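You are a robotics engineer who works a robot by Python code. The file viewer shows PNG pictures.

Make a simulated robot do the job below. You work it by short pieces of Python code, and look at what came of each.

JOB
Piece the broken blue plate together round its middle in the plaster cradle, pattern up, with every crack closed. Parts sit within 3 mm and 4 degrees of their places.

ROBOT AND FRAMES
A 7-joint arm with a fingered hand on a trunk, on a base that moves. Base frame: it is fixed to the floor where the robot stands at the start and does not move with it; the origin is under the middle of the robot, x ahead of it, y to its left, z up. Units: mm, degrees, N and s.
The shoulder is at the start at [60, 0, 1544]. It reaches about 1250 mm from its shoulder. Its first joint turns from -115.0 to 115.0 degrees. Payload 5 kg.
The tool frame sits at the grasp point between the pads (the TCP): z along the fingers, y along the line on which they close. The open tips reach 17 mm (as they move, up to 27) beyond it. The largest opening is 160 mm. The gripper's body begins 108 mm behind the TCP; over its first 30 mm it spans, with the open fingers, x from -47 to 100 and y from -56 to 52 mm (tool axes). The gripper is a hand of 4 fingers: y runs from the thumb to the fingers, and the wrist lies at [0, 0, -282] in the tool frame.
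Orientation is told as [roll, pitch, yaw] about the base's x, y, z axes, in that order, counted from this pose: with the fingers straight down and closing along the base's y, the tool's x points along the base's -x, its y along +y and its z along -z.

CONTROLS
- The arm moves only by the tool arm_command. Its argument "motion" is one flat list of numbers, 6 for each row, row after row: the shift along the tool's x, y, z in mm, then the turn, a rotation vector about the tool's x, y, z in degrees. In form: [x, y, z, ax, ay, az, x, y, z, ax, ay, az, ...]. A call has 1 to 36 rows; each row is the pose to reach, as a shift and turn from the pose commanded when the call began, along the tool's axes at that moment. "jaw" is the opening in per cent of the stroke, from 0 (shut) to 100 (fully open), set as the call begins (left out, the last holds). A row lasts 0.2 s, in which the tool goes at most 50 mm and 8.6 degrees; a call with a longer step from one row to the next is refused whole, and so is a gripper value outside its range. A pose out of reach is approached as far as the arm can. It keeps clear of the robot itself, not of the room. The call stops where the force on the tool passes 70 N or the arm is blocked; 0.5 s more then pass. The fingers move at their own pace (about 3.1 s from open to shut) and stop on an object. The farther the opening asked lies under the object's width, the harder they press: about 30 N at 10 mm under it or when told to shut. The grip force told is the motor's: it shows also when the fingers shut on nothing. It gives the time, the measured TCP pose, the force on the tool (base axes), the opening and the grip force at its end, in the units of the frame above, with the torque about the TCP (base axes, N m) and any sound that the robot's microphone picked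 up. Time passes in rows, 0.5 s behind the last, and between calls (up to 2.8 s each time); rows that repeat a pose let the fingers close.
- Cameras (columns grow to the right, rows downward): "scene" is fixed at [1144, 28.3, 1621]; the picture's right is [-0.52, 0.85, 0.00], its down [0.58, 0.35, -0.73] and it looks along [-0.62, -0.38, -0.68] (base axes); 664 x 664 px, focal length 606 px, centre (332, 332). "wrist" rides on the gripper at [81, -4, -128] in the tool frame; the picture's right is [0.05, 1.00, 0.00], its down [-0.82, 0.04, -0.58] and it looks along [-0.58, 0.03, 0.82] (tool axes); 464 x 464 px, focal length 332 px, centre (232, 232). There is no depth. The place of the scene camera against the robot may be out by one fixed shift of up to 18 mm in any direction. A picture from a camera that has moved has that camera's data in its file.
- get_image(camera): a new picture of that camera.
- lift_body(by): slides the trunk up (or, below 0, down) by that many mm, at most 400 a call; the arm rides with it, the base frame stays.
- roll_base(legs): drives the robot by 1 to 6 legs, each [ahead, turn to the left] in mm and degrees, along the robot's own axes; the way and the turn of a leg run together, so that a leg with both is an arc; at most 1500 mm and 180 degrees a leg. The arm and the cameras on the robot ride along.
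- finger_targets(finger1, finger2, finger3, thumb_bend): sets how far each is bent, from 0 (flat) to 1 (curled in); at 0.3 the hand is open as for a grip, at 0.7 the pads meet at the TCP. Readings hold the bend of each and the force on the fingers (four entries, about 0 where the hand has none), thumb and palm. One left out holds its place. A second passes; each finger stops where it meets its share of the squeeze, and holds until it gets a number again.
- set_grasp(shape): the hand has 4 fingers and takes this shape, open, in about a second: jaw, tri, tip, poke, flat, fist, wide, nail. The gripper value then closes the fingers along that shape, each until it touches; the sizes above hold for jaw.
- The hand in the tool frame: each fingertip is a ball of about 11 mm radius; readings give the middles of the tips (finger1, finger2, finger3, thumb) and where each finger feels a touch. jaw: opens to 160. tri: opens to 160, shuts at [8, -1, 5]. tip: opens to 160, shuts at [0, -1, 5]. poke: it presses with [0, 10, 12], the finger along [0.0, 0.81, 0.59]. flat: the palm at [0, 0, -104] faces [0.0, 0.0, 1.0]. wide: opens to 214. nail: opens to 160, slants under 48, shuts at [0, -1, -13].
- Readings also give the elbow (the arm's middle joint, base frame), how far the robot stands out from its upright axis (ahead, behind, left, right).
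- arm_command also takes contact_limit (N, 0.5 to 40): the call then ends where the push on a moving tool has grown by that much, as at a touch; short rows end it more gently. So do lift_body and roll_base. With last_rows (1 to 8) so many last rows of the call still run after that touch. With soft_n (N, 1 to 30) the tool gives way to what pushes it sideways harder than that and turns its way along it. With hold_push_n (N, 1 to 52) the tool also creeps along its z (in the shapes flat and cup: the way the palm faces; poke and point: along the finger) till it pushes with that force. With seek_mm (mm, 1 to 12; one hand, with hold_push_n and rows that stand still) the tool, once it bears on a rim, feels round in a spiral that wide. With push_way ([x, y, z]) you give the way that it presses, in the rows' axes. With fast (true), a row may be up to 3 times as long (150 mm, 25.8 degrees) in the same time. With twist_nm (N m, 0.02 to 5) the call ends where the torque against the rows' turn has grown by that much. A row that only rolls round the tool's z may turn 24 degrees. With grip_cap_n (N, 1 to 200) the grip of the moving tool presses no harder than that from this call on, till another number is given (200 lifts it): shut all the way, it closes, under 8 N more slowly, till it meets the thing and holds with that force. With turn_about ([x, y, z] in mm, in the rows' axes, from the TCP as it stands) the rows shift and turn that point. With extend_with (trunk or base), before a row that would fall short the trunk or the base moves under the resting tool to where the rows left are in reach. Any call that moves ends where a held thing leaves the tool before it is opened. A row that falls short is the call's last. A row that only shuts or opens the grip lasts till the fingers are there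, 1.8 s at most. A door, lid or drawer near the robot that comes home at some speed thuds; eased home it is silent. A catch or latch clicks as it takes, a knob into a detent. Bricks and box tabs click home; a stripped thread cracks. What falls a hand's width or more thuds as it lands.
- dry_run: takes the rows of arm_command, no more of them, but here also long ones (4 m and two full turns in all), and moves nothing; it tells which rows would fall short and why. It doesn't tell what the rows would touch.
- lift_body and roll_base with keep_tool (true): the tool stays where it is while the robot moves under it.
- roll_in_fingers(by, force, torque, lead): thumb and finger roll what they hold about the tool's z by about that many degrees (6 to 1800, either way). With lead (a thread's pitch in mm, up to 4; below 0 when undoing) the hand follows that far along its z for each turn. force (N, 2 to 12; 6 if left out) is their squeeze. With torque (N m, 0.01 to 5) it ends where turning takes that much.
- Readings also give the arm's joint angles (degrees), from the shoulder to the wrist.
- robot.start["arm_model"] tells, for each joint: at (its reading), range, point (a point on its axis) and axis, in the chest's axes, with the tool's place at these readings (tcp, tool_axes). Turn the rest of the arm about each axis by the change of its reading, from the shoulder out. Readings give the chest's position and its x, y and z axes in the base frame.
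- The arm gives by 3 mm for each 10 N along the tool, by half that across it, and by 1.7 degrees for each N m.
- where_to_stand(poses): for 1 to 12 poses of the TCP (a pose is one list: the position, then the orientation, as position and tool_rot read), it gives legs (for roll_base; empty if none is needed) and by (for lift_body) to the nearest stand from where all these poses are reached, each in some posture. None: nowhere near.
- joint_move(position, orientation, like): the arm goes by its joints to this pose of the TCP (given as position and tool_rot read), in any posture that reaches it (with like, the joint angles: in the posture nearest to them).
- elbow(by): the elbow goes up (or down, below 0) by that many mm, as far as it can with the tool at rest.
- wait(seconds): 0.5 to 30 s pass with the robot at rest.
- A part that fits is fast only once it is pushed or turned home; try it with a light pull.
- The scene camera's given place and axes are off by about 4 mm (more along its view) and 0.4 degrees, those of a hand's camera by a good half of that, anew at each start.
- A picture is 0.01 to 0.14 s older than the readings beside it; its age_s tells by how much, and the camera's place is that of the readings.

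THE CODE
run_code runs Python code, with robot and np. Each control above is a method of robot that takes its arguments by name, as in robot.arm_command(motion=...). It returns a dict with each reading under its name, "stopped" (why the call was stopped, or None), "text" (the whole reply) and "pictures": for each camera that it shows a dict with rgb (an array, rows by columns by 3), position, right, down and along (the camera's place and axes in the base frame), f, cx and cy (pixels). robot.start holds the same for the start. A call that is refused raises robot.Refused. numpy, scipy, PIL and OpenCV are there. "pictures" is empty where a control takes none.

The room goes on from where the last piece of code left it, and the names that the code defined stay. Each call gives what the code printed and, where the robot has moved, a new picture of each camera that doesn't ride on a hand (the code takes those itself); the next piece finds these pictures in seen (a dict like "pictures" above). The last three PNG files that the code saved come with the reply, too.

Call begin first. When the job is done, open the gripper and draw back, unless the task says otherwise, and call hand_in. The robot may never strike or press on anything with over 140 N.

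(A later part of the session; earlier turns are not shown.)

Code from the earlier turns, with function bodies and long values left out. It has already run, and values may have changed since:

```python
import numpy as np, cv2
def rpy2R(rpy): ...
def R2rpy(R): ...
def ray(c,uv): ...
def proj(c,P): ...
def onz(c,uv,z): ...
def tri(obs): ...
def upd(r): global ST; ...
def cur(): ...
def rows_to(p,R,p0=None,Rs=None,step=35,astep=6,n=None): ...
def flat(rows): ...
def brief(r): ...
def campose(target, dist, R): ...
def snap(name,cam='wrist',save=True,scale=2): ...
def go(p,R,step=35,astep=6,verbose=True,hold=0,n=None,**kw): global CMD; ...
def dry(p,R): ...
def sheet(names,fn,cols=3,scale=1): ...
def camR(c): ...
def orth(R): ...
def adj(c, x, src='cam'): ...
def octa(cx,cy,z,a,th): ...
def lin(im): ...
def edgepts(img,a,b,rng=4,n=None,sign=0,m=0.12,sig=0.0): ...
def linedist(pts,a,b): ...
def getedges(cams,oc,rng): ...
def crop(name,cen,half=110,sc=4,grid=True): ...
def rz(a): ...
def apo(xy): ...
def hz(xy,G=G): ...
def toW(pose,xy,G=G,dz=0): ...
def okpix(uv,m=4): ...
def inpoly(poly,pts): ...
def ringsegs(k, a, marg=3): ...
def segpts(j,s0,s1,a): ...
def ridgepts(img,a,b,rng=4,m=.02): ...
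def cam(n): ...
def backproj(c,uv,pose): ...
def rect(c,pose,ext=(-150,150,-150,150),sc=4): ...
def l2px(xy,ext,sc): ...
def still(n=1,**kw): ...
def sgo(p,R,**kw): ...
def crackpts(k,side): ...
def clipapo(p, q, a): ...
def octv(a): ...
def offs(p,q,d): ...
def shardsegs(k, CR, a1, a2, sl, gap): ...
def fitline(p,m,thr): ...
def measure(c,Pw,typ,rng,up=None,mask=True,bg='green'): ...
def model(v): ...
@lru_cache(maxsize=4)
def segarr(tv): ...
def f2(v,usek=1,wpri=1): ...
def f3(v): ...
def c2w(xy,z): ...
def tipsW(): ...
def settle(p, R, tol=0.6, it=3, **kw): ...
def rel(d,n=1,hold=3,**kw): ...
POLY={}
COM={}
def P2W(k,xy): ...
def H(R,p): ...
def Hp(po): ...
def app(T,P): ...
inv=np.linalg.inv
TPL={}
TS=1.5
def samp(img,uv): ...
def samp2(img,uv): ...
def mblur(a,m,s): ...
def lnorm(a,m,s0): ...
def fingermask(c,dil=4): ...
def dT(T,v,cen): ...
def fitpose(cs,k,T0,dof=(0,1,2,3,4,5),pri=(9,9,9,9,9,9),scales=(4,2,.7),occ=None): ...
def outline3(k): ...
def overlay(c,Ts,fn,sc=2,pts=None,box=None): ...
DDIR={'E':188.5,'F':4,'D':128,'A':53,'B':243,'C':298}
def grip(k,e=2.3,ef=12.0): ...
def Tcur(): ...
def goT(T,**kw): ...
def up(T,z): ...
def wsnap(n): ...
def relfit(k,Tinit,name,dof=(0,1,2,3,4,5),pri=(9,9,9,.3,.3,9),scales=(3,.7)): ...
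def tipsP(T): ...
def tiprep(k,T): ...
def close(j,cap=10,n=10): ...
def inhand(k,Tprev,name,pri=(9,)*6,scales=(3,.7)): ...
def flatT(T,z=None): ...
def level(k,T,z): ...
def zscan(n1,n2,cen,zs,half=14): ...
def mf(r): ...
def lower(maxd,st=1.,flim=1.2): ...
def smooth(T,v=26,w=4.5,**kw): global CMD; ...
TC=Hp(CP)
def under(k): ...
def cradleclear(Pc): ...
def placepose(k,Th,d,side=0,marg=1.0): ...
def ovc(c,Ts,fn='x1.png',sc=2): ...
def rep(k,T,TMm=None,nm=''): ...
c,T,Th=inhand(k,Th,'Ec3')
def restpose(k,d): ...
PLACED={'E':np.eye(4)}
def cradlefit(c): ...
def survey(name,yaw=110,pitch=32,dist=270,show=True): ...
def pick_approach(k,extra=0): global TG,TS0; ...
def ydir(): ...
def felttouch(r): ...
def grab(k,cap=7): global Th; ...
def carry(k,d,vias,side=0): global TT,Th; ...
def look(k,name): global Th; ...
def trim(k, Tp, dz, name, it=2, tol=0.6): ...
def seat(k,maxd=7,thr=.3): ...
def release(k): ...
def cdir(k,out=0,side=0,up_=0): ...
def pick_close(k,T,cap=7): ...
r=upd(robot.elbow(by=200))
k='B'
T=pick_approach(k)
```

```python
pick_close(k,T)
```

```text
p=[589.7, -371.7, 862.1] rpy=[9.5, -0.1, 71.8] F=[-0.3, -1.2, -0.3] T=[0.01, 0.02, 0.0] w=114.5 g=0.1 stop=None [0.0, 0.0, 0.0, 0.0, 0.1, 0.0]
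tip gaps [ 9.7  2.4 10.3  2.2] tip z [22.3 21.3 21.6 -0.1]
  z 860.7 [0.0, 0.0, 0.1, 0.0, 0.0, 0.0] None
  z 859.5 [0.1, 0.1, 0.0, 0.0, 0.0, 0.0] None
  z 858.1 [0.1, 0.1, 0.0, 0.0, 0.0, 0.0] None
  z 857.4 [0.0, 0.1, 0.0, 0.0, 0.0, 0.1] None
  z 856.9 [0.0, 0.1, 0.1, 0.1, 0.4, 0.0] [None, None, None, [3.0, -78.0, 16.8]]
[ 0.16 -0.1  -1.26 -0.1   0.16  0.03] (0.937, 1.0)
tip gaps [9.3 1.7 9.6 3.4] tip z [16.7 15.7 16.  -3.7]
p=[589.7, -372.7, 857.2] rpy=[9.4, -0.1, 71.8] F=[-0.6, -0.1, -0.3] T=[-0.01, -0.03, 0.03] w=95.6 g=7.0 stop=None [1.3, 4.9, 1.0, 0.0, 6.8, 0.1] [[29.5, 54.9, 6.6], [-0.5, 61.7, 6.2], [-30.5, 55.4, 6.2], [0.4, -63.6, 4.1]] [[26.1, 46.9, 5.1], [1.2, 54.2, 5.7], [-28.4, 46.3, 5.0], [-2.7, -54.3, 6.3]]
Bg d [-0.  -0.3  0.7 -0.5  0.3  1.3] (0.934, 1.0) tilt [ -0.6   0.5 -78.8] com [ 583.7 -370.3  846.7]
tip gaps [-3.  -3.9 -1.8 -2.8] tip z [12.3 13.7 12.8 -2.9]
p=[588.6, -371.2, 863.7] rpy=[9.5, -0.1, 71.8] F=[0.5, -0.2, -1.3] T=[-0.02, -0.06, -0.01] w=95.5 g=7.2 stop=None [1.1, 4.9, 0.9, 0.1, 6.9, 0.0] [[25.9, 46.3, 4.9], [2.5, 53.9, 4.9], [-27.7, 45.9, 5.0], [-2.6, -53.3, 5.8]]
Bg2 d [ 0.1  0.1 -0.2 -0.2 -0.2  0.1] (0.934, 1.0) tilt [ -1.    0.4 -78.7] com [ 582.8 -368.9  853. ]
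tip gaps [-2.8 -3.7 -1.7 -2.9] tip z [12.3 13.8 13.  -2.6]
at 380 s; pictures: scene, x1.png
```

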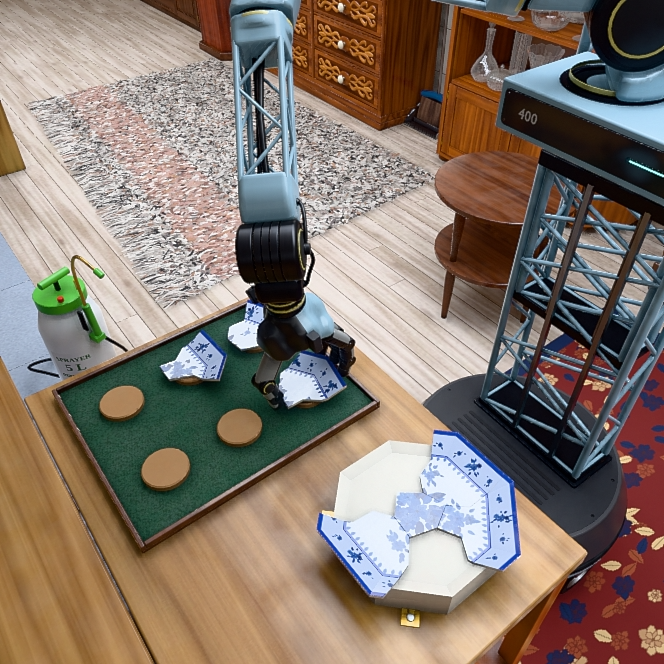

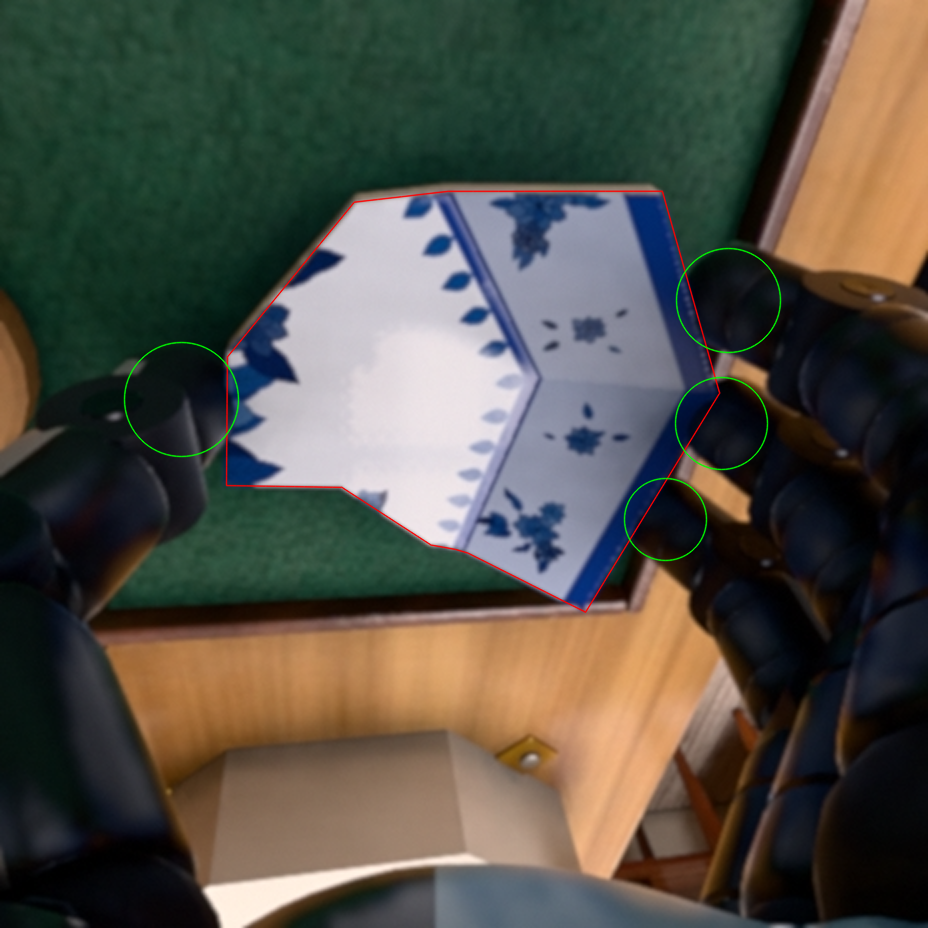

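```python
DDIR['B']=247
carry(k,13,[])
Tp=placepose(k,Th,13,0,marg=1.0)
Tr=trim(k,Tp,4.5,'Bc2')
if abs(Tr[2,3])<60: Tr=seat(k,thr=-.5)
```

```text
p=[588.4, -373.0, 944.4] rpy=[9.4, -0.1, 71.8] F=[0.6, -0.4, -0.8] T=[0.02, 0.0, 0.02] w=95.3 g=6.8 stop=None [1.1, 4.8, 0.9, 0.0, 6.7, 0.0] [50.9, 69.7, 54.0, 115.3, 104.8, -56.0, 45.5] [-3.2 -2.2 -1.1]
Bc d [ 0.   0.  -0.  -0.1  0.   0.1] (0.936, 1.0) tilt [ -0.9   0.3 -78.7] com [ 582.6 -370.7  933.6]
tip gaps [-2.8 -3.6 -1.7 -2.9] tip z [12.2 13.8 13.  -2.5]
tilt 6.7 inner underside above floor 14.8 com apo 96.3
[ 652.3 -172.3  891.2] [  1.7  -0.5 129.3]
p=[650.8, -172.7, 941.2] rpy=[1.4, -0.6, 129.2] F=[-0.2, -0.1, -1.7] T=[-0.02, -0.01, 0.0] w=95.3 g=6.9 stop=None [1.2, 4.8, 0.9, 0.1, 6.5, 0.1] [33.3, 72.4, 57.5, 122.3, 90.1, -54.7, 21.4] [-1.5 -0.4 -0. ]
Bc0 d [-0.   0.1 -0.3 -0.1 -0.2 -0. ] (0.858, 1.0) tilt [  6.2  -3.3 -21.5] com [ 646.9 -175.1  929.4]
tip gaps [-2.6 -3.6 -1.6 -3. ] tip z [12.4 14.1 13.4 -2.2]
tilt 6.6 inner underside above floor 14.7 com apo 96.3
p=[650.9, -173.8, 903.9] rpy=[1.4, -0.6, 129.2] F=[-0.2, 0.9, -0.4] T=[-0.01, 0.0, -0.01] w=95.3 g=6.5 stop=None [1.3, 4.9, 0.9, 0.0, 6.6, 0.0] [32.3, 75.4, 54.8, 120.7, 86.6, -53.6, 22.6] [-1.4 -1.3 -2.6]
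settled [-0.1  0.3 -0.3] [-0.12  0.23 -0.04] [0.9, 1.1, 0.0]
Bc1 d [ 0.1 -0.   0.1  0.1 -0.2 -0. ] (0.854, 1.0) tilt [  5.7  -3.1 -21.4] com [ 648.2 -174.8  894.6]
tip gaps [-2.7 -3.6 -1.6 -3. ] tip z [12.4 14.1 13.5 -2.5]
M [-0.53 -0.24  0.02  0.    0.    0.04] (0.858, 0.41)
 B out 12.8 side 0.1 up 23.6 | tilt out 6.5 side 0.6 yaw -0.1 cradle clear 15.8
thumb over middle [ -8.1 -33.9  28.8]
tilt 7.2 inner underside above floor 15.5 com apo 96.3
Bc2 d [-0. -0. -0.  0.  0. -0.] (0.854, 1.0) tilt [  5.8  -3.1 -21.4] com [ 648.2 -174.7  894.5]
tip gaps [-2.7 -3.6 -1.6 -3. ] tip z [12.5 14.2 13.5 -2.5]
M [-0.53 -0.23  0.02  0.    0.    0.04] (0.859, 0.4)
 B out 12.8 side 0.1 up 23.6 | tilt out 6.5 side 0.6 yaw -0.1 cradle clear 15.8
thumb over middle [ -8.1 -33.9  28.8]
Bc2 d [ 0.1  0.   0.1 -0.1 -0.   0.1] (0.854, 1.0) tilt [  6.4  -3.4 -21. ] com [ 648.3 -175.3  883.5]
tip gaps [-2.6 -3.6 -1.6 -3.1] tip z [12.4 14.1 13.5 -2.5]
M [-0.87 -0.65 -0.29  0.    0.    0.02] (0.819, 0.32)
 B out 12.6 side 0.7 up 12.9 | tilt out 7.2 side 0.6 yaw 0.3 cradle clear 4.9
thumb over middle [ -8.  -33.8  18.9]
Bc2 d [-0.1 -0.  -0.1  0.   0.  -0. ] (0.856, 1.0) tilt [  6.3  -3.4 -21.5] com [ 649.  -175.4  884.1]
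tip gaps [-2.6 -3.6 -1.6 -3. ] tip z [12.5 14.2 13.6 -2.5]
M [ 1.06 -0.1  -0.3   0.    0.   -0.  ] (0.821, 0.31)
 B out 13.5 side -0.2 up 13.5 | tilt out 7.1 side 0.7 yaw -0.2 cradle clear 5.3
thumb over middle [ -8.6 -34.6  19.5]
[653.0, -172.0, 894.3] [-0.21 -0.13 -1.  ] [1.2, 4.8, 0.9, 0.0, 6.5, 0.0] [-1.7, -53.8, 6.1]
[651.1, -174.1, 892.9] [ 0.39 -0.33 -1.05] [1.2, 4.6, 1.0, 0.1, 6.6, 0.0] [-2.5, -54.1, 6.1]
[651.8, -173.3, 891.6] [ 0.24  0.07 -0.95] [1.3, 4.6, 1.0, 0.0, 6.5, 0.1] [-2.2, -54.9, 5.6]
[652.0, -173.3, 891.1] [-0.1   0.01 -1.29] [1.2, 4.6, 0.9, 0.1, 6.5, 0.1] [-2.3, -53.2, 5.8]
[652.0, -174.2, 891.1] [ 0.05 -0.08 -1.25] [1.0, 4.7, 0.9, 0.1, 6.5, 0.0] [-2.1, -54.9, 6.4]
[651.8, -172.5, 890.3] [ 0.16 -0.03  1.35] [1.2, 4.5, 0.9, 0.0, 6.8, 0.1] [-1.9, -53.9, 6.1]
Bc3 d [ 0.  -0.   0.4 -0.3 -0.4  0.1] (0.851, 1.0) tilt [  5.9  -3.7 -21.5] com [ 647.9 -175.   878.9]
tip gaps [-2.6 -3.6 -1.7 -3. ] tip z [11.8 13.8 13.4 -2.8]
M [-0.13  0.24 -0.01  0.    0.   -0.  ] (0.842, 0.25)
 B out 13.8 side -0.1 up 8.0 | tilt out 6.9 side 1.2 yaw -0.1 cradle clear -0.2
thumb over middle [ -8.6 -34.8  13.5]
at 399 s; pictures: scene, x1.png
```

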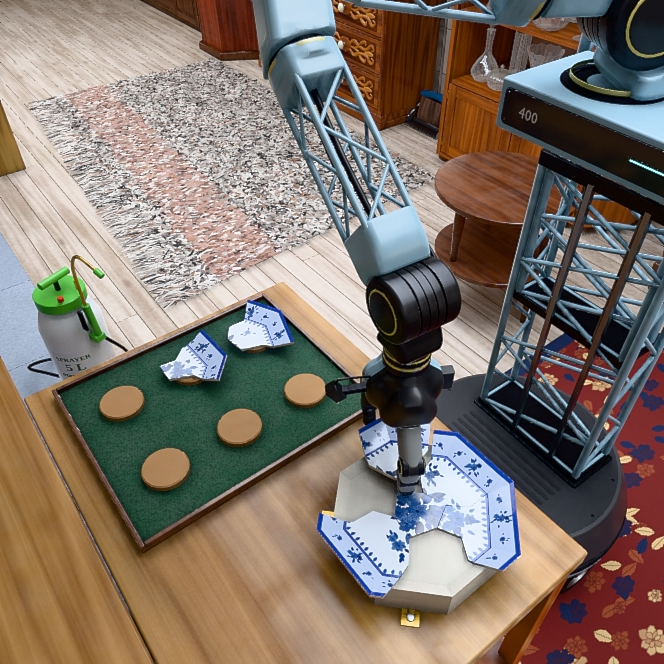

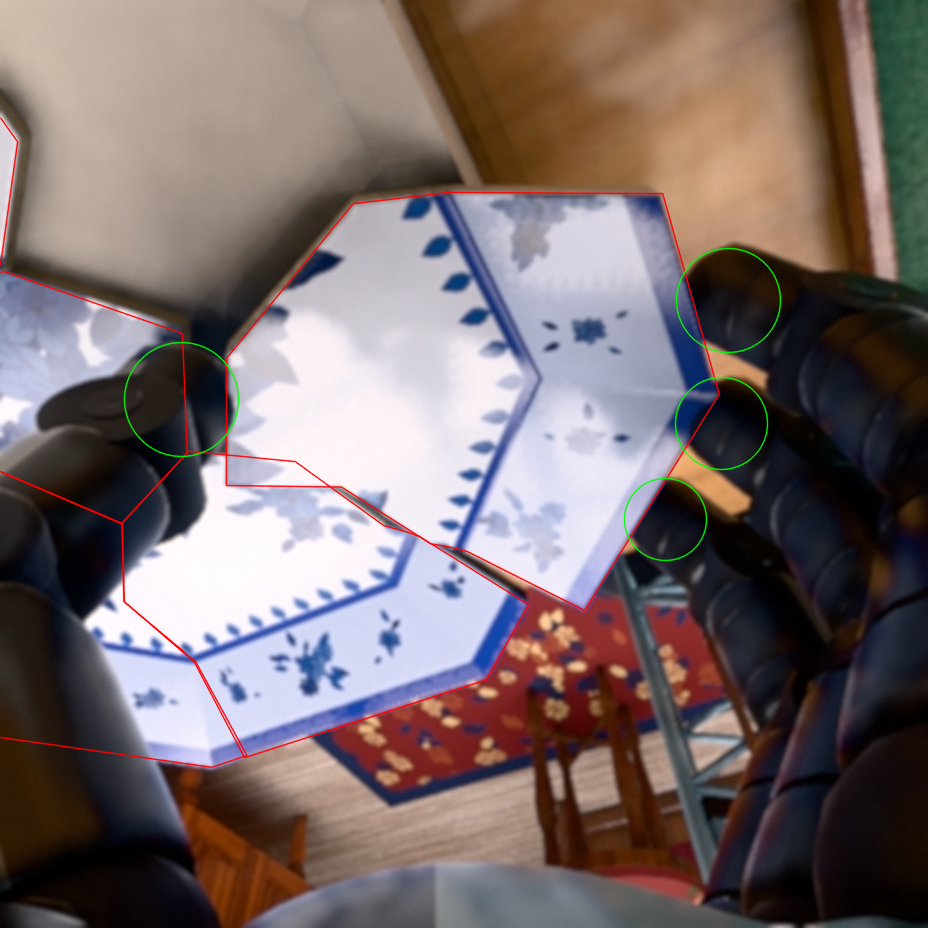

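```python
release(k)
rel([0,0,80],n=7,hold=0)
c,TM=survey('s4',yaw=110,pitch=32,dist=300)
```

```text
p=[651.8, -172.6, 889.9] rpy=[1.6, -0.7, 129.2] F=[0.1, 0.5, -0.2] T=[0.0, -0.01, 0.03] w=122.6 g=0.2 stop=None [0.1, 0.0, 0.0, 0.0, 0.0, 0.0] [[30.4, 71.0, 6.3], [0.0, 72.2, 5.9], [-29.9, 71.2, 6.6], [0.1, -72.9, 3.8]] None []
M [-0.24  0.18  0.03  0.    0.   -0.01] (0.618, 0.16)
(0.932, 1.0) B out 0.1 side 0.4 up -0.2 | tilt out -0.6 side -0.4 yaw 0.3 cradle clear -1.0
tip gaps [25.3 20.8 27.6 -7.5] tip z [13.8 14.4 13.9 14. ]
p=[729.5, -119.8, 1017.2] rpy=[0.0, 31.8, 109.8] F=[-0.4, -0.1, -0.4] T=[-0.01, 0.02, -0.01] w=160.0 g=0.0 stop=None [0.0, 0.1, 0.0, 0.0, 0.0, 0.0] [9.0, 64.5, 54.8, 119.6, 81.5, -76.2, 64.8] [-2.6 -2.2 -1.1]
M [-0.07 -1.3  -0.06  0.    0.   -0.02] (0.965, 1.0)
(0.941, 1.0) E out -0.3 side 0.2 up 0.7 | tilt out -1.1 side -0.1 yaw 0.0 cradle clear -0.6
(0.975, 1.0) F out 0.4 side 0.0 up 0.8 | tilt out 0.4 side -0.0 yaw 0.3 cradle clear 0.2
(0.939, 1.0) D out 0.5 side -0.0 up 0.1 | tilt out -1.0 side -0.0 yaw 0.3 cradle clear -1.0
(0.982, 1.0) B out -0.2 side 0.4 up 0.4 | tilt out -0.4 side -0.4 yaw 0.1 cradle clear -0.2
at 406 s; pictures: scene, x1.png, x2.png
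```

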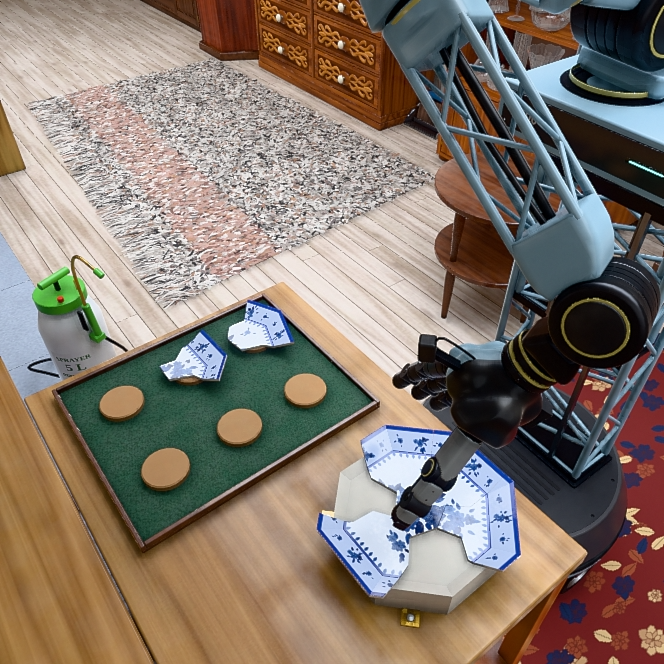

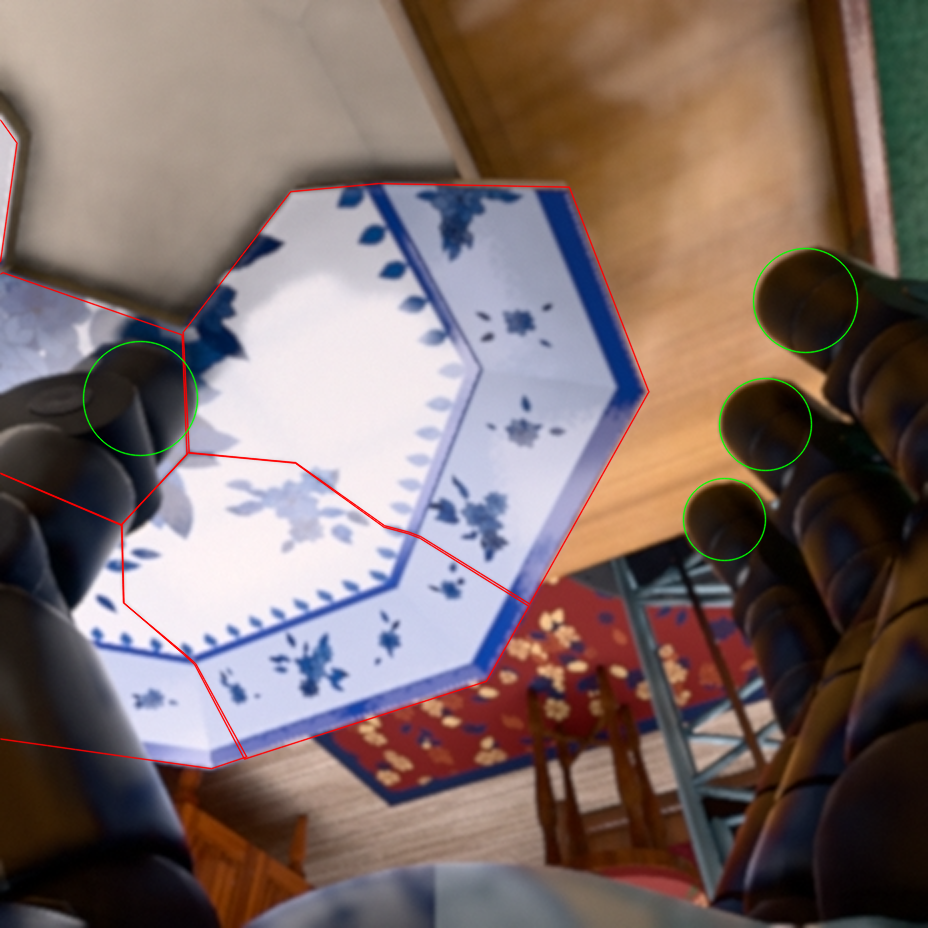

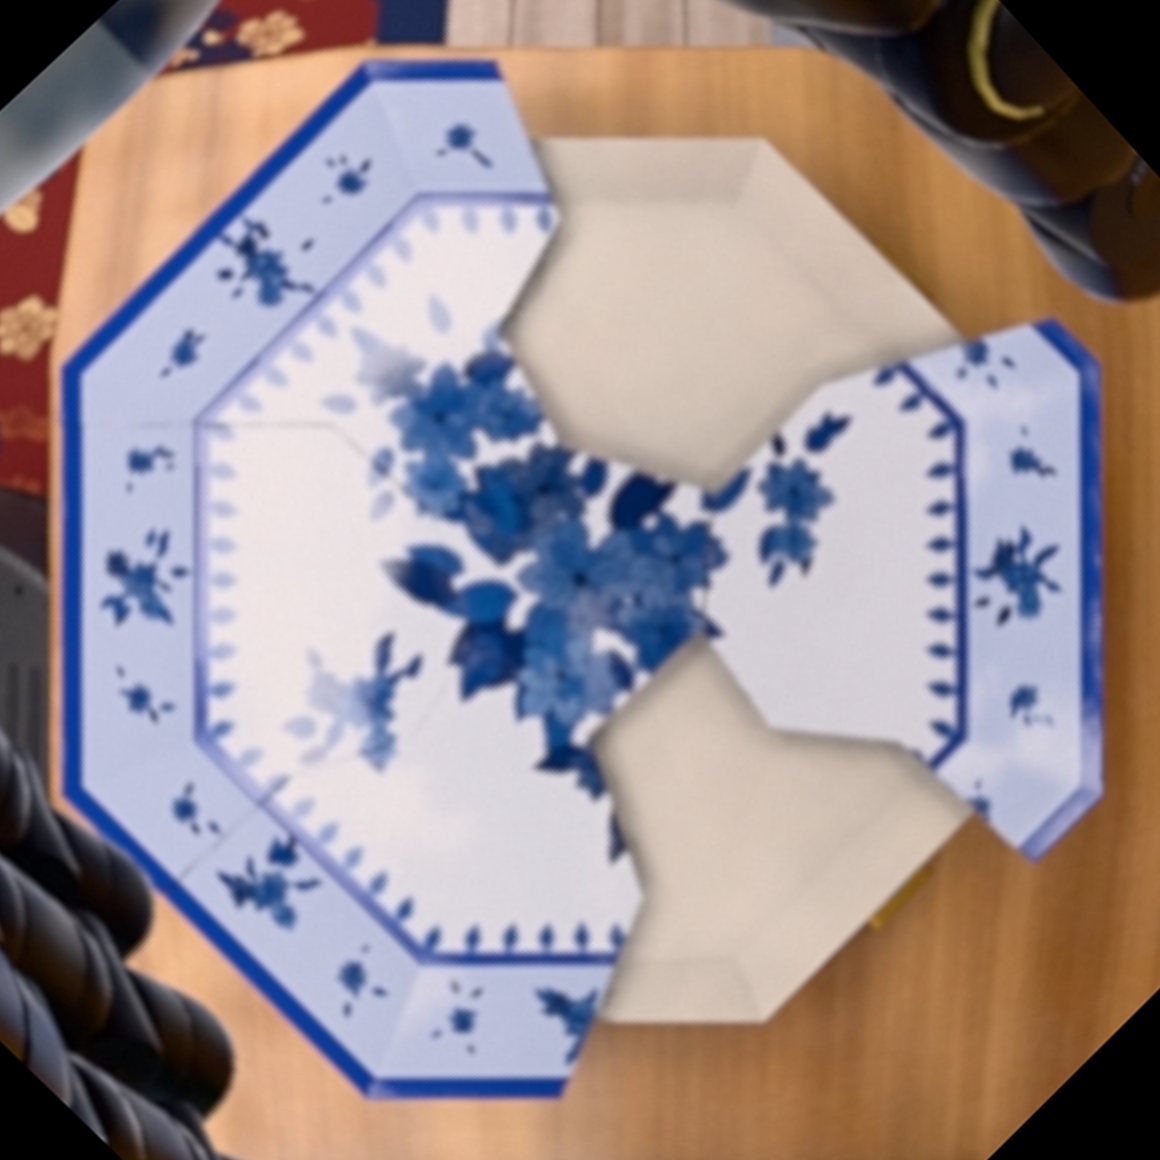

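```python
k='C'
smooth(H(rpy2R([5,10,80]),[690,-300,1010]),v=40,w=6.5)
T=pick_approach(k)
```

```text
p=[687.2, -300.5, 1009.8] rpy=[5.0, 9.9, 80.0] F=[-0.9, -0.1, -0.1] T=[-0.03, -0.01, 0.04] w=160.0 g=0.0 stop=None [0.0, 0.0, 0.0, 0.0, 0.0, 0.1] [37.4, 66.7, 59.8, 112.7, 101.1, -65.5, 53.5] [-2.8 -0.5 -0.2]
p=[648.7, -573.0, 983.1] rpy=[9.5, -0.2, 56.9] F=[0.6, 0.3, 0.0] T=[-0.02, -0.01, 0.01] w=116.4 g=0.1 stop=None [0.0, 0.0, 0.0, 0.0, 0.1, 0.0] [55.6, 74.8, 59.1, 88.4, 114.2, -68.7, 31.5] [-3.6 -2.3 -0.5]
p=[649.6, -572.6, 888.9] rpy=[9.5, -0.1, 57.1] F=[-0.4, -0.1, -0.5] T=[0.01, -0.02, 0.02] w=116.4 g=0.0 stop=None [0.0, 0.0, 0.1, 0.1, 0.1, 0.1] [53.4, 81.6, 55.1, 84.9, 109.7, -64.4, 31.9] [-2.7 -1.9 -1.7]
settled [ 0.1 -0.4 -0.1] [ 0.1  -0.03  0.03] [-0.4, -0.4, 0.9]
[ 0.81  0.66 -1.14 -0.11 -0.01  0.17] (0.989, 1.0)
tip gaps [12.1  4.8  3.4  4.3] tip z [50.5 49.6 49.4 29.1]
corr [-0.5 -0.5 -1. ]
p=[651.7, -570.0, 877.9] rpy=[9.5, -0.1, 57.1] F=[0.2, -0.4, -0.2] T=[0.03, 0.03, 0.05] w=116.4 g=0.0 stop=None | err [-2.9 -1.2 -2. ] [ 0.1  -0.03  0.03]
p=[652.5, -572.2, 863.5] rpy=[9.5, -0.1, 57.1] F=[0.4, 0.2, -0.1] T=[-0.03, 0.0, -0.01] w=116.4 g=0.0 stop=None | err [-2.1 -3.4 -1.4] [ 0.1  -0.03  0.03]
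[0.0, 0.1, 0.1, 0.1, 0.1, 0.0] None
[ 0.7   0.59  0.21 -0.13  0.02  0.17] (0.978, 1.0)
tip gaps [11.6  4.3  2.3  4.8] tip z [22.2 21.3 21.   0.7]
at 417 s; pictures: scene, x1.png
```

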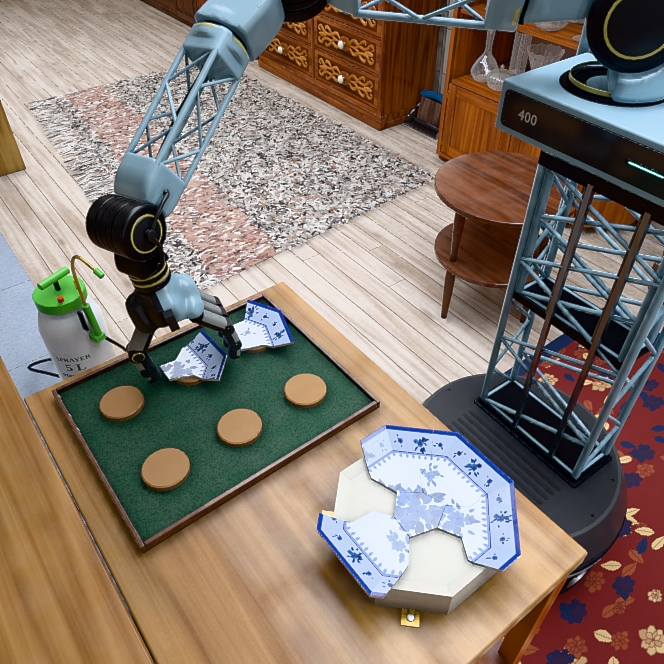

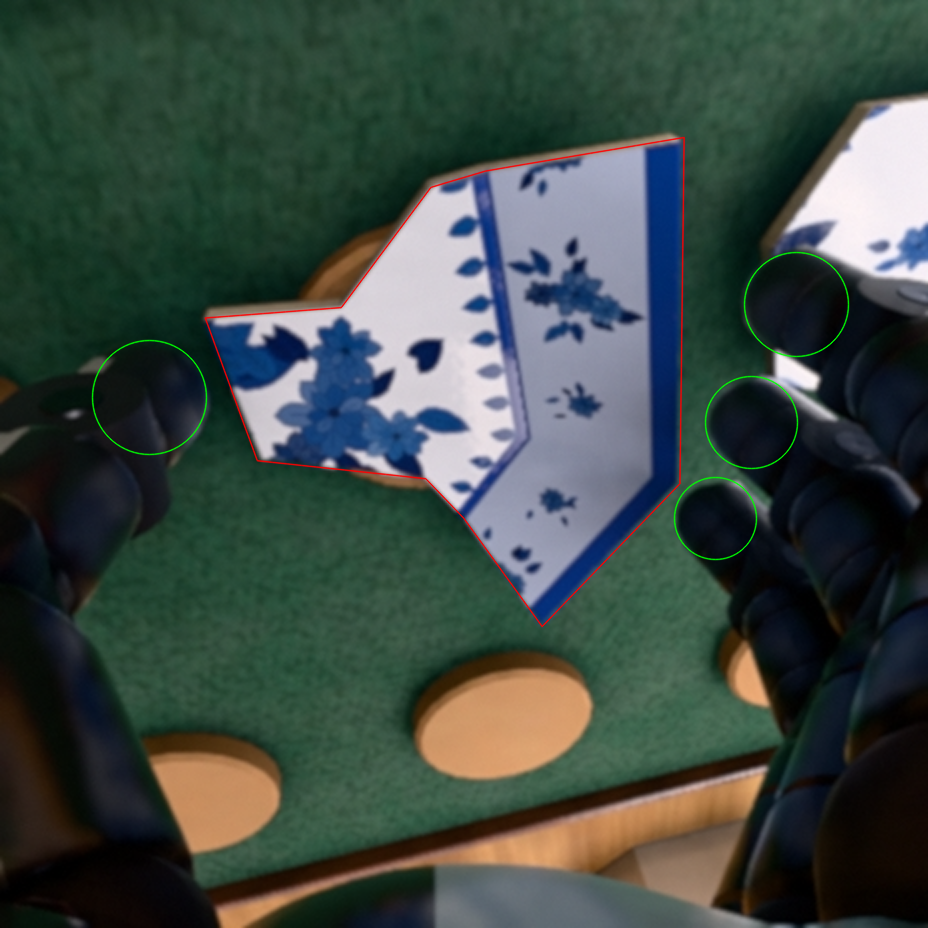

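```python
pick_close(k,T)
```

```text
p=[650.7, -570.5, 861.1] rpy=[9.5, -0.1, 57.1] F=[-0.1, 0.2, 0.2] T=[0.05, -0.02, 0.01] w=116.4 g=0.1 stop=None [0.1, 0.0, 0.0, 0.0, 0.1, 0.0]
tip gaps [13.2  5.9  3.4  3.3] tip z [20.9 20.  19.7 -0.6]
  z 859.5 [0.0, 0.0, 0.0, 0.0, 0.1, 0.0] None
  z 858.1 [0.0, 0.1, 0.1, 0.0, 0.1, 0.0] None
  z 857.9 [0.1, 0.0, 0.0, 0.1, 0.1, 0.0] None
  z 857.9 [0.0, 0.1, 0.0, 0.0, 0.0, 0.1] None
  z 857.9 [0.0, 0.0, 0.0, 0.0, 0.0, 0.0] None
  z 857.2 [0.0, 0.1, 0.1, 0.0, 3.2, 0.1] [None, None, None, [1.0, -78.4, 16.3]]
[-0.86  0.49 -0.38 -0.16  0.03  0.14] (0.982, 1.0)
tip gaps [13.3  6.   4.4  3.2] tip z [16.  15.1 14.8 -4.5]
p=[650.0, -568.1, 856.5] rpy=[9.2, 0.0, 57.0] F=[0.5, 0.2, 1.6] T=[-0.07, -0.12, 0.04] w=94.2 g=7.4 stop=None [0.2, 3.2, 4.0, 0.0, 7.7, 0.0] [[29.7, 53.4, 6.6], [-0.1, 59.8, 5.9], [-30.4, 59.2, 5.9], [-0.2, -65.1, 3.7]] [None, [-1.8, 49.7, 4.9], [-25.7, 52.0, 5.3], [1.9, -56.6, 5.6]]
Cg d [ 0.2  0.8  0.9 -0.1  0.1 -0.9] (0.98, 1.0) tilt [-3.000e-01 -1.000e-01 -1.547e+02] com [ 642.4 -564.5  846.7]
tip gaps [-1.3 -2.1 -2.4 -2.7] tip z [11.6 13.2 13.  -3.9]
p=[651.1, -568.6, 863.5] rpy=[9.4, 0.0, 57.0] F=[-0.5, 0.1, -0.2] T=[-0.02, 0.0, -0.02] w=94.0 g=6.9 stop=None [0.3, 3.1, 3.8, 0.1, 6.9, 0.0] [[28.5, 41.9, 5.3], [-1.6, 49.3, 5.3], [-25.8, 51.4, 4.8], [2.3, -55.3, 5.8]]
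Cg2 d [ 0.1  0.1 -0.3 -0.3 -0.  -0.1] (0.982, 1.0) tilt [  -0.8   -0.2 -154.8] com [ 643.4 -565.1  853.5]
tip gaps [-1.3 -2.  -4.4 -2.6] tip z [11.7 13.2 12.2 -3.3]
at 428 s; pictures: scene, x1.png
```

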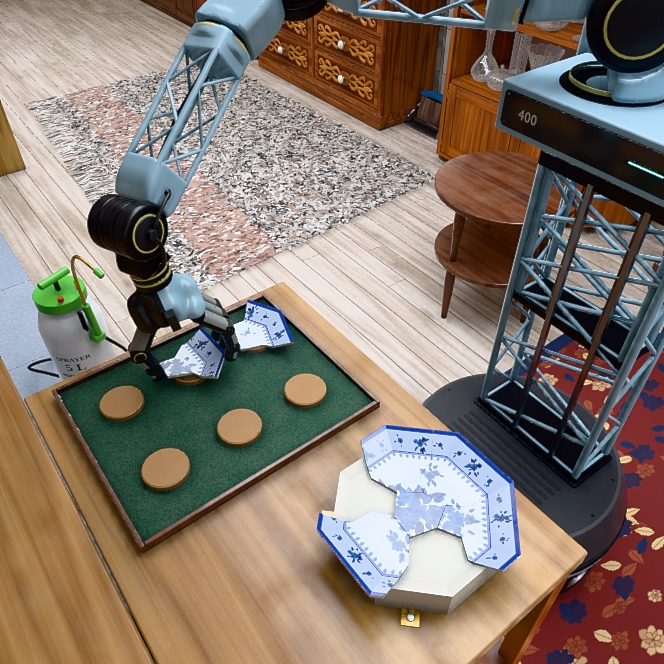

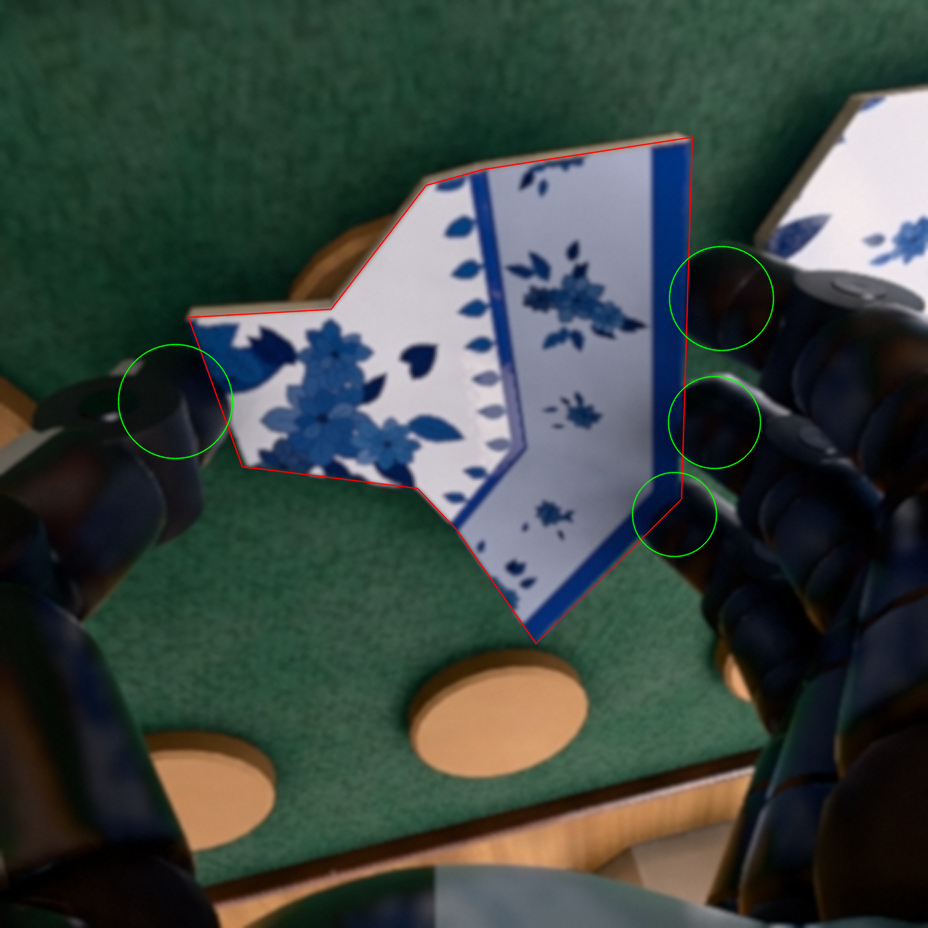

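```python
def nbcheck(k,name,nbs):
    c=cam(name);T=Tcur()@Th
    TM,v,q=fitpose(c,'M',TC,dof=(0,1,2,5),pri=(1.5,1.5,1,9,9,.3))
    o=app(T,outline3(k))
    for j in nbs:
        Tj,v,q=fitpose(c,j,TM@PLACED[j],dof=(0,1,5),pri=(2,2,1,1,1,.4),scales=(2,.7),occ=[cv2.dilate(cv2.fillPoly(np.zeros((464,464),np.uint8),[np.round(proj(c,o)).astype(np.int32)],1),np.ones((17,17),np.uint8))])
        if Tj is None: print(j,'not seen');continue
        gap=-inpoly(POLY[j],app(inv(Tj),o)[:,:2]);print(j,'shift',np.round(v[[0,1,5]],2),q,'min gap %.1f'%gap.min())
DDIR['C']=299
carry(k,13,[([720,-370,945],125)])
Tp=placepose(k,Th,13,0,marg=1.0)
Tr=trim(k,Tp,5,'Cc2');nbcheck(k,'Cc2','BF')
```

```text
p=[650.5, -567.9, 944.4] rpy=[9.4, 0.0, 57.0] F=[-0.8, 0.0, -2.0] T=[-0.02, -0.02, -0.01] w=94.0 g=7.1 stop=None [0.2, 3.2, 3.9, 0.1, 6.8, 0.1] [54.4, 77.1, 57.0, 87.7, 112.7, -66.4, 32.2] [-3.   0.2 -0.1]
Cc d [ 0.   0.1 -0.  -0.1  0.  -0.1] (0.982, 1.0) tilt [  -0.9   -0.2 -154.8] com [ 642.8 -564.5  934.4]
tip gaps [-1.3 -2.  -4.3 -2.6] tip z [11.7 13.2 12.2 -3.3]
p=[716.3, -372.0, 942.8] rpy=[7.1, -0.1, 124.9] F=[-0.1, 0.2, -0.9] T=[0.02, -0.02, -0.03] w=94.0 g=6.7 stop=None [0.3, 3.2, 4.0, 0.1, 6.8, 0.0] [42.2, 77.3, 60.4, 102.3, 97.2, -65.9, -3.0] [-3.7 -2.  -2.2]
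tilt 7.1 inner underside above floor 15.5 com apo 102.2
[ 736.7 -200.8  890.6] [   1.5    0.4 -169.4]
p=[733.6, -201.7, 938.7] rpy=[1.2, 0.2, -169.4] F=[-0.7, 0.1, -1.0] T=[0.01, -0.01, -0.02] w=93.9 g=6.7 stop=None [0.4, 3.1, 4.0, 0.0, 6.6, 0.0] [34.1, 79.2, 63.7, 111.2, 89.9, -62.4, -48.4] [-3.1 -0.9 -1.9]
Cc0 d [-0.2 -0.2 -1.  -0.5  0.7 -0.4] (0.834, 1.0) tilt [  5.7   4.7 -21.3] com [ 735.8 -208.1  926.7]
tip gaps [-1.4 -3.3 -4.4 -2.6] tip z [13.  13.3 12.6 -2.2]
tilt 6.4 inner underside above floor 14.6 com apo 102.1
p=[735.8, -201.8, 905.1] rpy=[2.0, 1.4, -169.4] F=[-0.2, 0.2, -1.0] T=[0.03, -0.02, -0.01] w=93.9 g=6.4 stop=None [0.3, 3.2, 3.9, 0.0, 6.6, 0.0] [33.1, 81.1, 60.8, 110.7, 85.5, -60.0, -46.2] [-1.  -1.1 -1.2]
settled [ 0.2 -0.4 -0.5] [ 0.07 -0.01  0.22] [0.8, -0.1, -0.8]
Cc1 d [-0.   0.  -0.  -0.2 -0.3 -0. ] (0.844, 1.0) tilt [  5.3   3.1 -20.9] com [ 739.6 -207.6  893.9]
tip gaps [-1.3 -3.2 -4.3 -2.6] tip z [12.7 13.1 12.4 -1.8]
M [ 0.35 -0.43 -0.14  0.    0.    0.06] (0.585, 0.65)
 C out 13.2 side 0.0 up 23.1 | tilt out 6.1 side -0.1 yaw 0.1 cradle clear 15.5
thumb over middle [ 14.3 -30.2  29.1]
tilt 6.5 inner underside above floor 14.7 com apo 102.1
Cc2 d [ 0.  0.  0.  0. -0.  0.] (0.844, 1.0) tilt [  5.3   3.  -20.8] com [ 739.6 -207.6  893.9]
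tip gaps [-1.3 -3.2 -4.3 -2.6] tip z [12.7 13.  12.4 -1.8]
M [ 0.39 -0.47 -0.1   0.    0.    0.06] (0.582, 0.66)
 C out 13.1 side 0.0 up 23.1 | tilt out 6.1 side -0.1 yaw 0.1 cradle clear 15.5
thumb over middle [ 14.2 -30.2  29. ]
Cc2 d [ 0.   0.   0.1 -0.  -0.  -0. ] (0.842, 0.99) tilt [  5.3   3.  -20.8] com [ 739.4 -206.2  883.6]
tip gaps [-1.3 -3.2 -4.3 -2.6] tip z [12.6 12.9 12.3 -1.8]
M [ 0.17  0.79 -0.39  0.    0.    0.08] (0.403, 0.54)
 C out 12.9 side -0.4 up 13.1 | tilt out 6.1 side -0.1 yaw 0.1 cradle clear 5.6
thumb over middle [ 13.7 -30.2  19. ]
Cc2 d [ 0.  -0.  -0.   0.1  0.   0. ] (0.842, 0.99) tilt [  5.7   3.4 -21.5] com [ 739.5 -206.1  883.6]
tip gaps [-1.3 -3.2 -4.3 -2.6] tip z [12.7 13.  12.4 -1.8]
M [ 0.42  1.05 -0.49  0.    0.    0.08] (0.393, 0.54)
 C out 13.0 side -0.7 up 13.2 | tilt out 6.6 side -0.1 yaw -0.6 cradle clear 5.7
thumb over middle [ 14.3 -29.9  19.8]
B shift [-0.41 -0.66 -0.46] (0.839, 0.84) min gap 1.8
F shift [ 0.38 -1.25 -0.27] (0.845, 0.43) min gap 1.5
at 445 s; pictures: scene, x1.png
```

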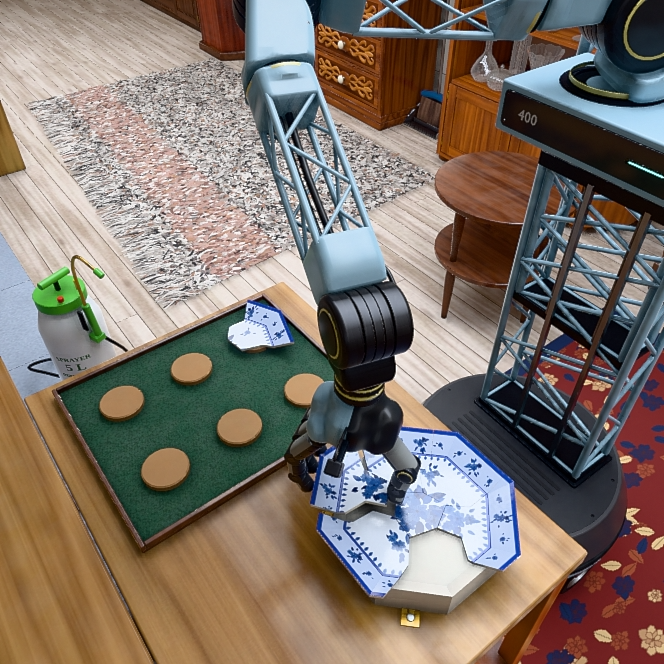

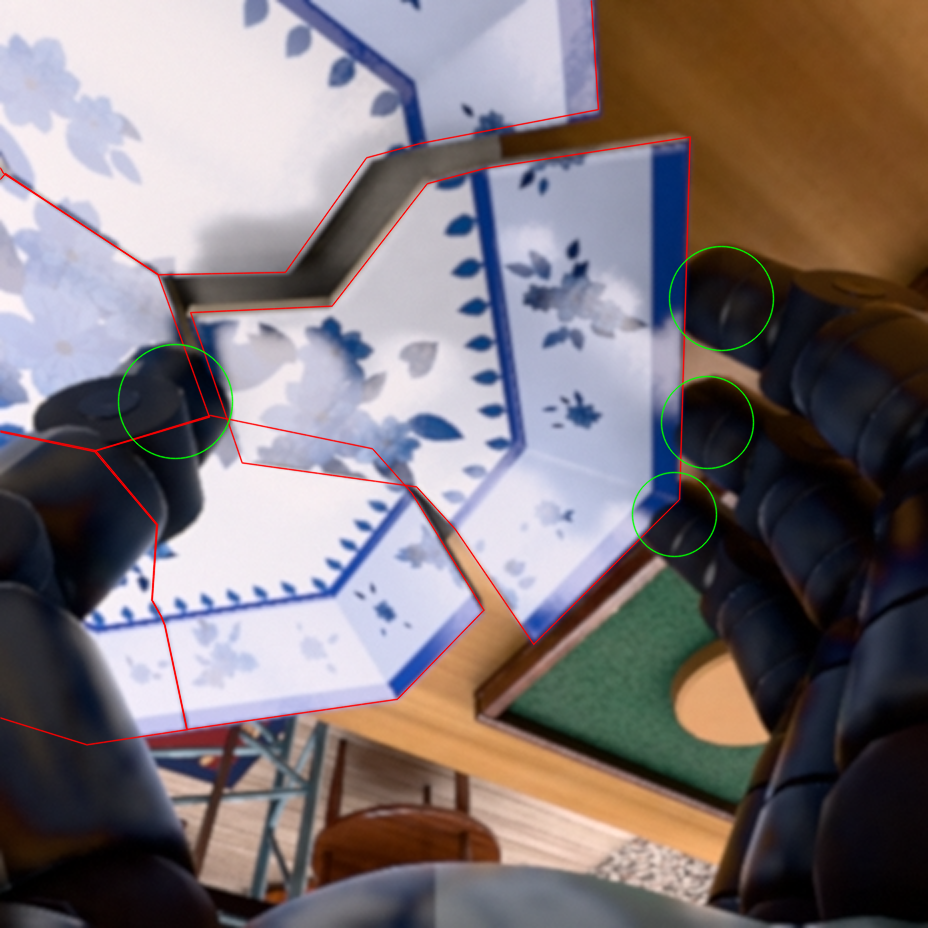

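```python
Tr=seat(k,maxd=8,thr=-.5);nbcheck(k,'Cc3','BF')
```

```text
[737.4, -200.8, 894.7] [ 0.05 -0.07 -0.73] [0.3, 3.2, 3.9, 0.0, 6.5, 0.0] [2.0, -55.0, 6.1]
[737.0, -200.2, 893.2] [ 0.27 -0.12 -1.44] [0.2, 3.2, 3.9, 0.0, 6.6, 0.0] [1.3, -55.0, 6.0]
[737.1, -200.2, 892.7] [-0.01  0.07 -0.96] [0.4, 3.2, 3.9, 0.0, 6.6, 0.1] [1.5, -55.3, 6.4]
[737.2, -200.7, 889.1] [ 0.2  -0.06 -1.14] [0.3, 3.2, 4.0, 0.1, 6.5, 0.0] [2.3, -55.4, 6.5]
[737.2, -200.7, 889.1] [-0.05  0.11 -0.94] [0.3, 3.2, 3.8, 0.0, 6.6, 0.0] [2.4, -55.2, 6.2]
[737.3, -200.7, 888.6] [-0.03  0.07 -0.08] [0.3, 3.2, 3.9, 0.0, 6.9, 0.1] [2.1, -55.1, 6.2]
Cc3 d [-0.   0.   0.1 -0.3  0.5 -0.1] (0.837, 0.99) tilt [  5.4   3.9 -21.6] com [ 739.7 -207.1  876.7]
tip gaps [-1.3 -3.1 -4.2 -2.6] tip z [12.8 12.9 12.  -1.9]
M [ 1.44  1.07 -0.69  0.    0.    0.07] (0.365, 0.45)
 C out 13.5 side -1.4 up 6.5 | tilt out 6.6 side -0.8 yaw -0.6 cradle clear -0.9
thumb over middle [ 13.9 -30.8  13. ]
B shift [ 0.08 -0.17 -0.42] (0.843, 0.86) min gap 0.7
F shift [-0.1  -1.34 -0.27] (0.847, 0.41) min gap 1.7
at 453 s; pictures: scene, x1.png
```

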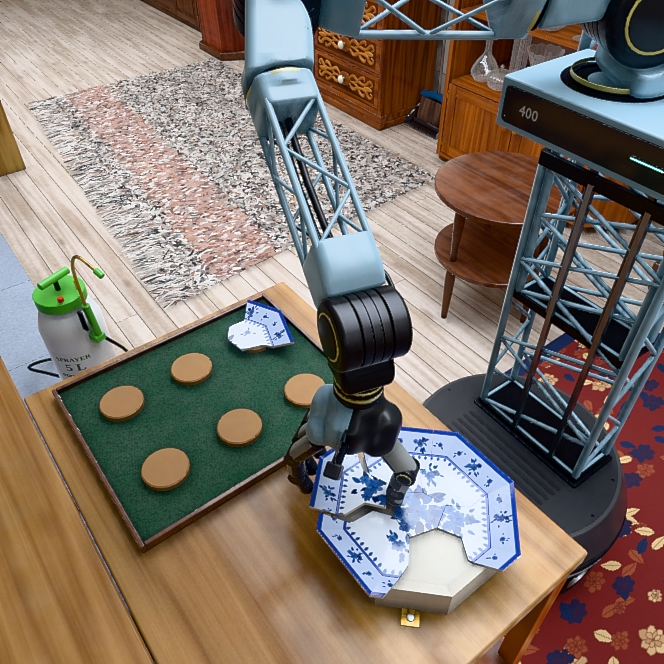

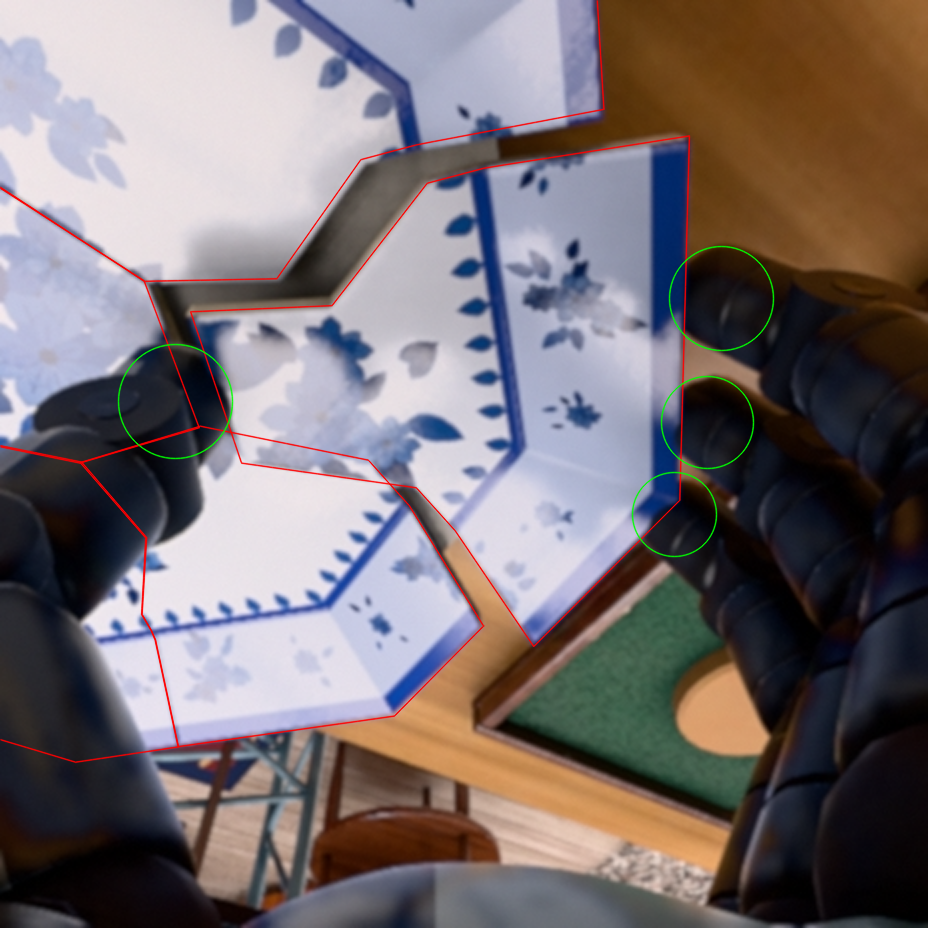

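```python
def make_asm(name):
    c=cam(name);TM,v,q=cradlefit(c)
    X,Y=np.meshgrid(np.arange(-132,132,1/TS),np.arange(-132,132,1/TS));xy=np.stack([X,Y],-1);P=np.concatenate([xy,hz(xy)[...,None]],-1)
    m=np.zeros(X.shape,np.uint8);im=np.zeros(X.shape)
    for j in ['M']+[j for j in PLACED]:
        Tj=PLACED.get(j,np.eye(4));Tl=level(j,Tj,0.)
        pl=app(inv(Tl),P.reshape(-1,3)).reshape(P.shape)[...,:2];t=TPL[j];ij=((pl-t['P'][0,0,:2])*TS).astype(np.float32)
        d=cv2.remap(t['dist'].astype(np.float32),ij[...,0],ij[...,1],cv2.INTER_LINEAR,borderValue=-9)
        a=cv2.remap(t['im'].astype(np.float32),ij[...,0],ij[...,1],cv2.INTER_LINEAR)
        im[d>1.5]=a[d>1.5];m[d>1.5]=1
    TPL['S']=dict(P=P,im=im,m=m>0,c=np.r_[COM[k]*.8,0])
def lnorm(a,m,s0):
    if s0>0: a=mblur(a,m,s0)
    h=a-mblur(a,m,3.5+s0);sd=np.sqrt(mblur(h*h,m,5+s0));return h/(sd+.15*np.sqrt((h*h*m).sum()/m.sum()))
def asmcheck(k,name,nbs):
    global Th
    c=cam(name);T,v,q=fitpose(c,k,Tcur()@Th,scales=(1.5,.6));print('held',np.round(v,2),q);Th=inv(Tcur())@T
    o=app(T,outline3(k));occ=cv2.dilate(cv2.fillPoly(np.zeros((464,464),np.uint8),[np.round(proj(c,o)).astype(np.int32)],1),np.ones((15,15),np.uint8))
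    TS_,v,q=fitpose(c,'S',TC,pri=(3,3,3,.3,.3,.3),scales=(2,.6),occ=[occ]);print('asm',np.round(v,2),q)
    Tr=rep(k,T,TS_,'by asm');rep(k,T,TC,'by arm')
    for j in nbs: print(j,'min gap %.1f'%(-inpoly(POLY[j],app(inv(TS_@level(j,PLACED[j],0.)),o)[:,:2])).min())
    ovc(c,[(k,T),('M',TS_)]+[(j,TS_@level(j,PLACED[j],0.)) for j in PLACED]);return Tr
make_asm('s4');Tr=asmcheck(k,'Cc3','BF')
```

```text
held [ 0.13  0.2   0.46  0.52 -0.22  0.06] (0.874, 0.99)
asm [ 0.87  0.27 -0.96 -0.03 -0.01 -0.19] (0.799, 0.37)
by asm C out 13.0 side -0.1 up 7.2 | tilt out 7.0 side -0.3 yaw -0.4 cradle clear -0.4
by arm C out 13.2 side 0.7 up 6.3 | tilt out 6.9 side -0.3 yaw -0.5 cradle clear -1.4
B min gap 1.8
F min gap 1.4
at 453 s; pictures: x1.png
```

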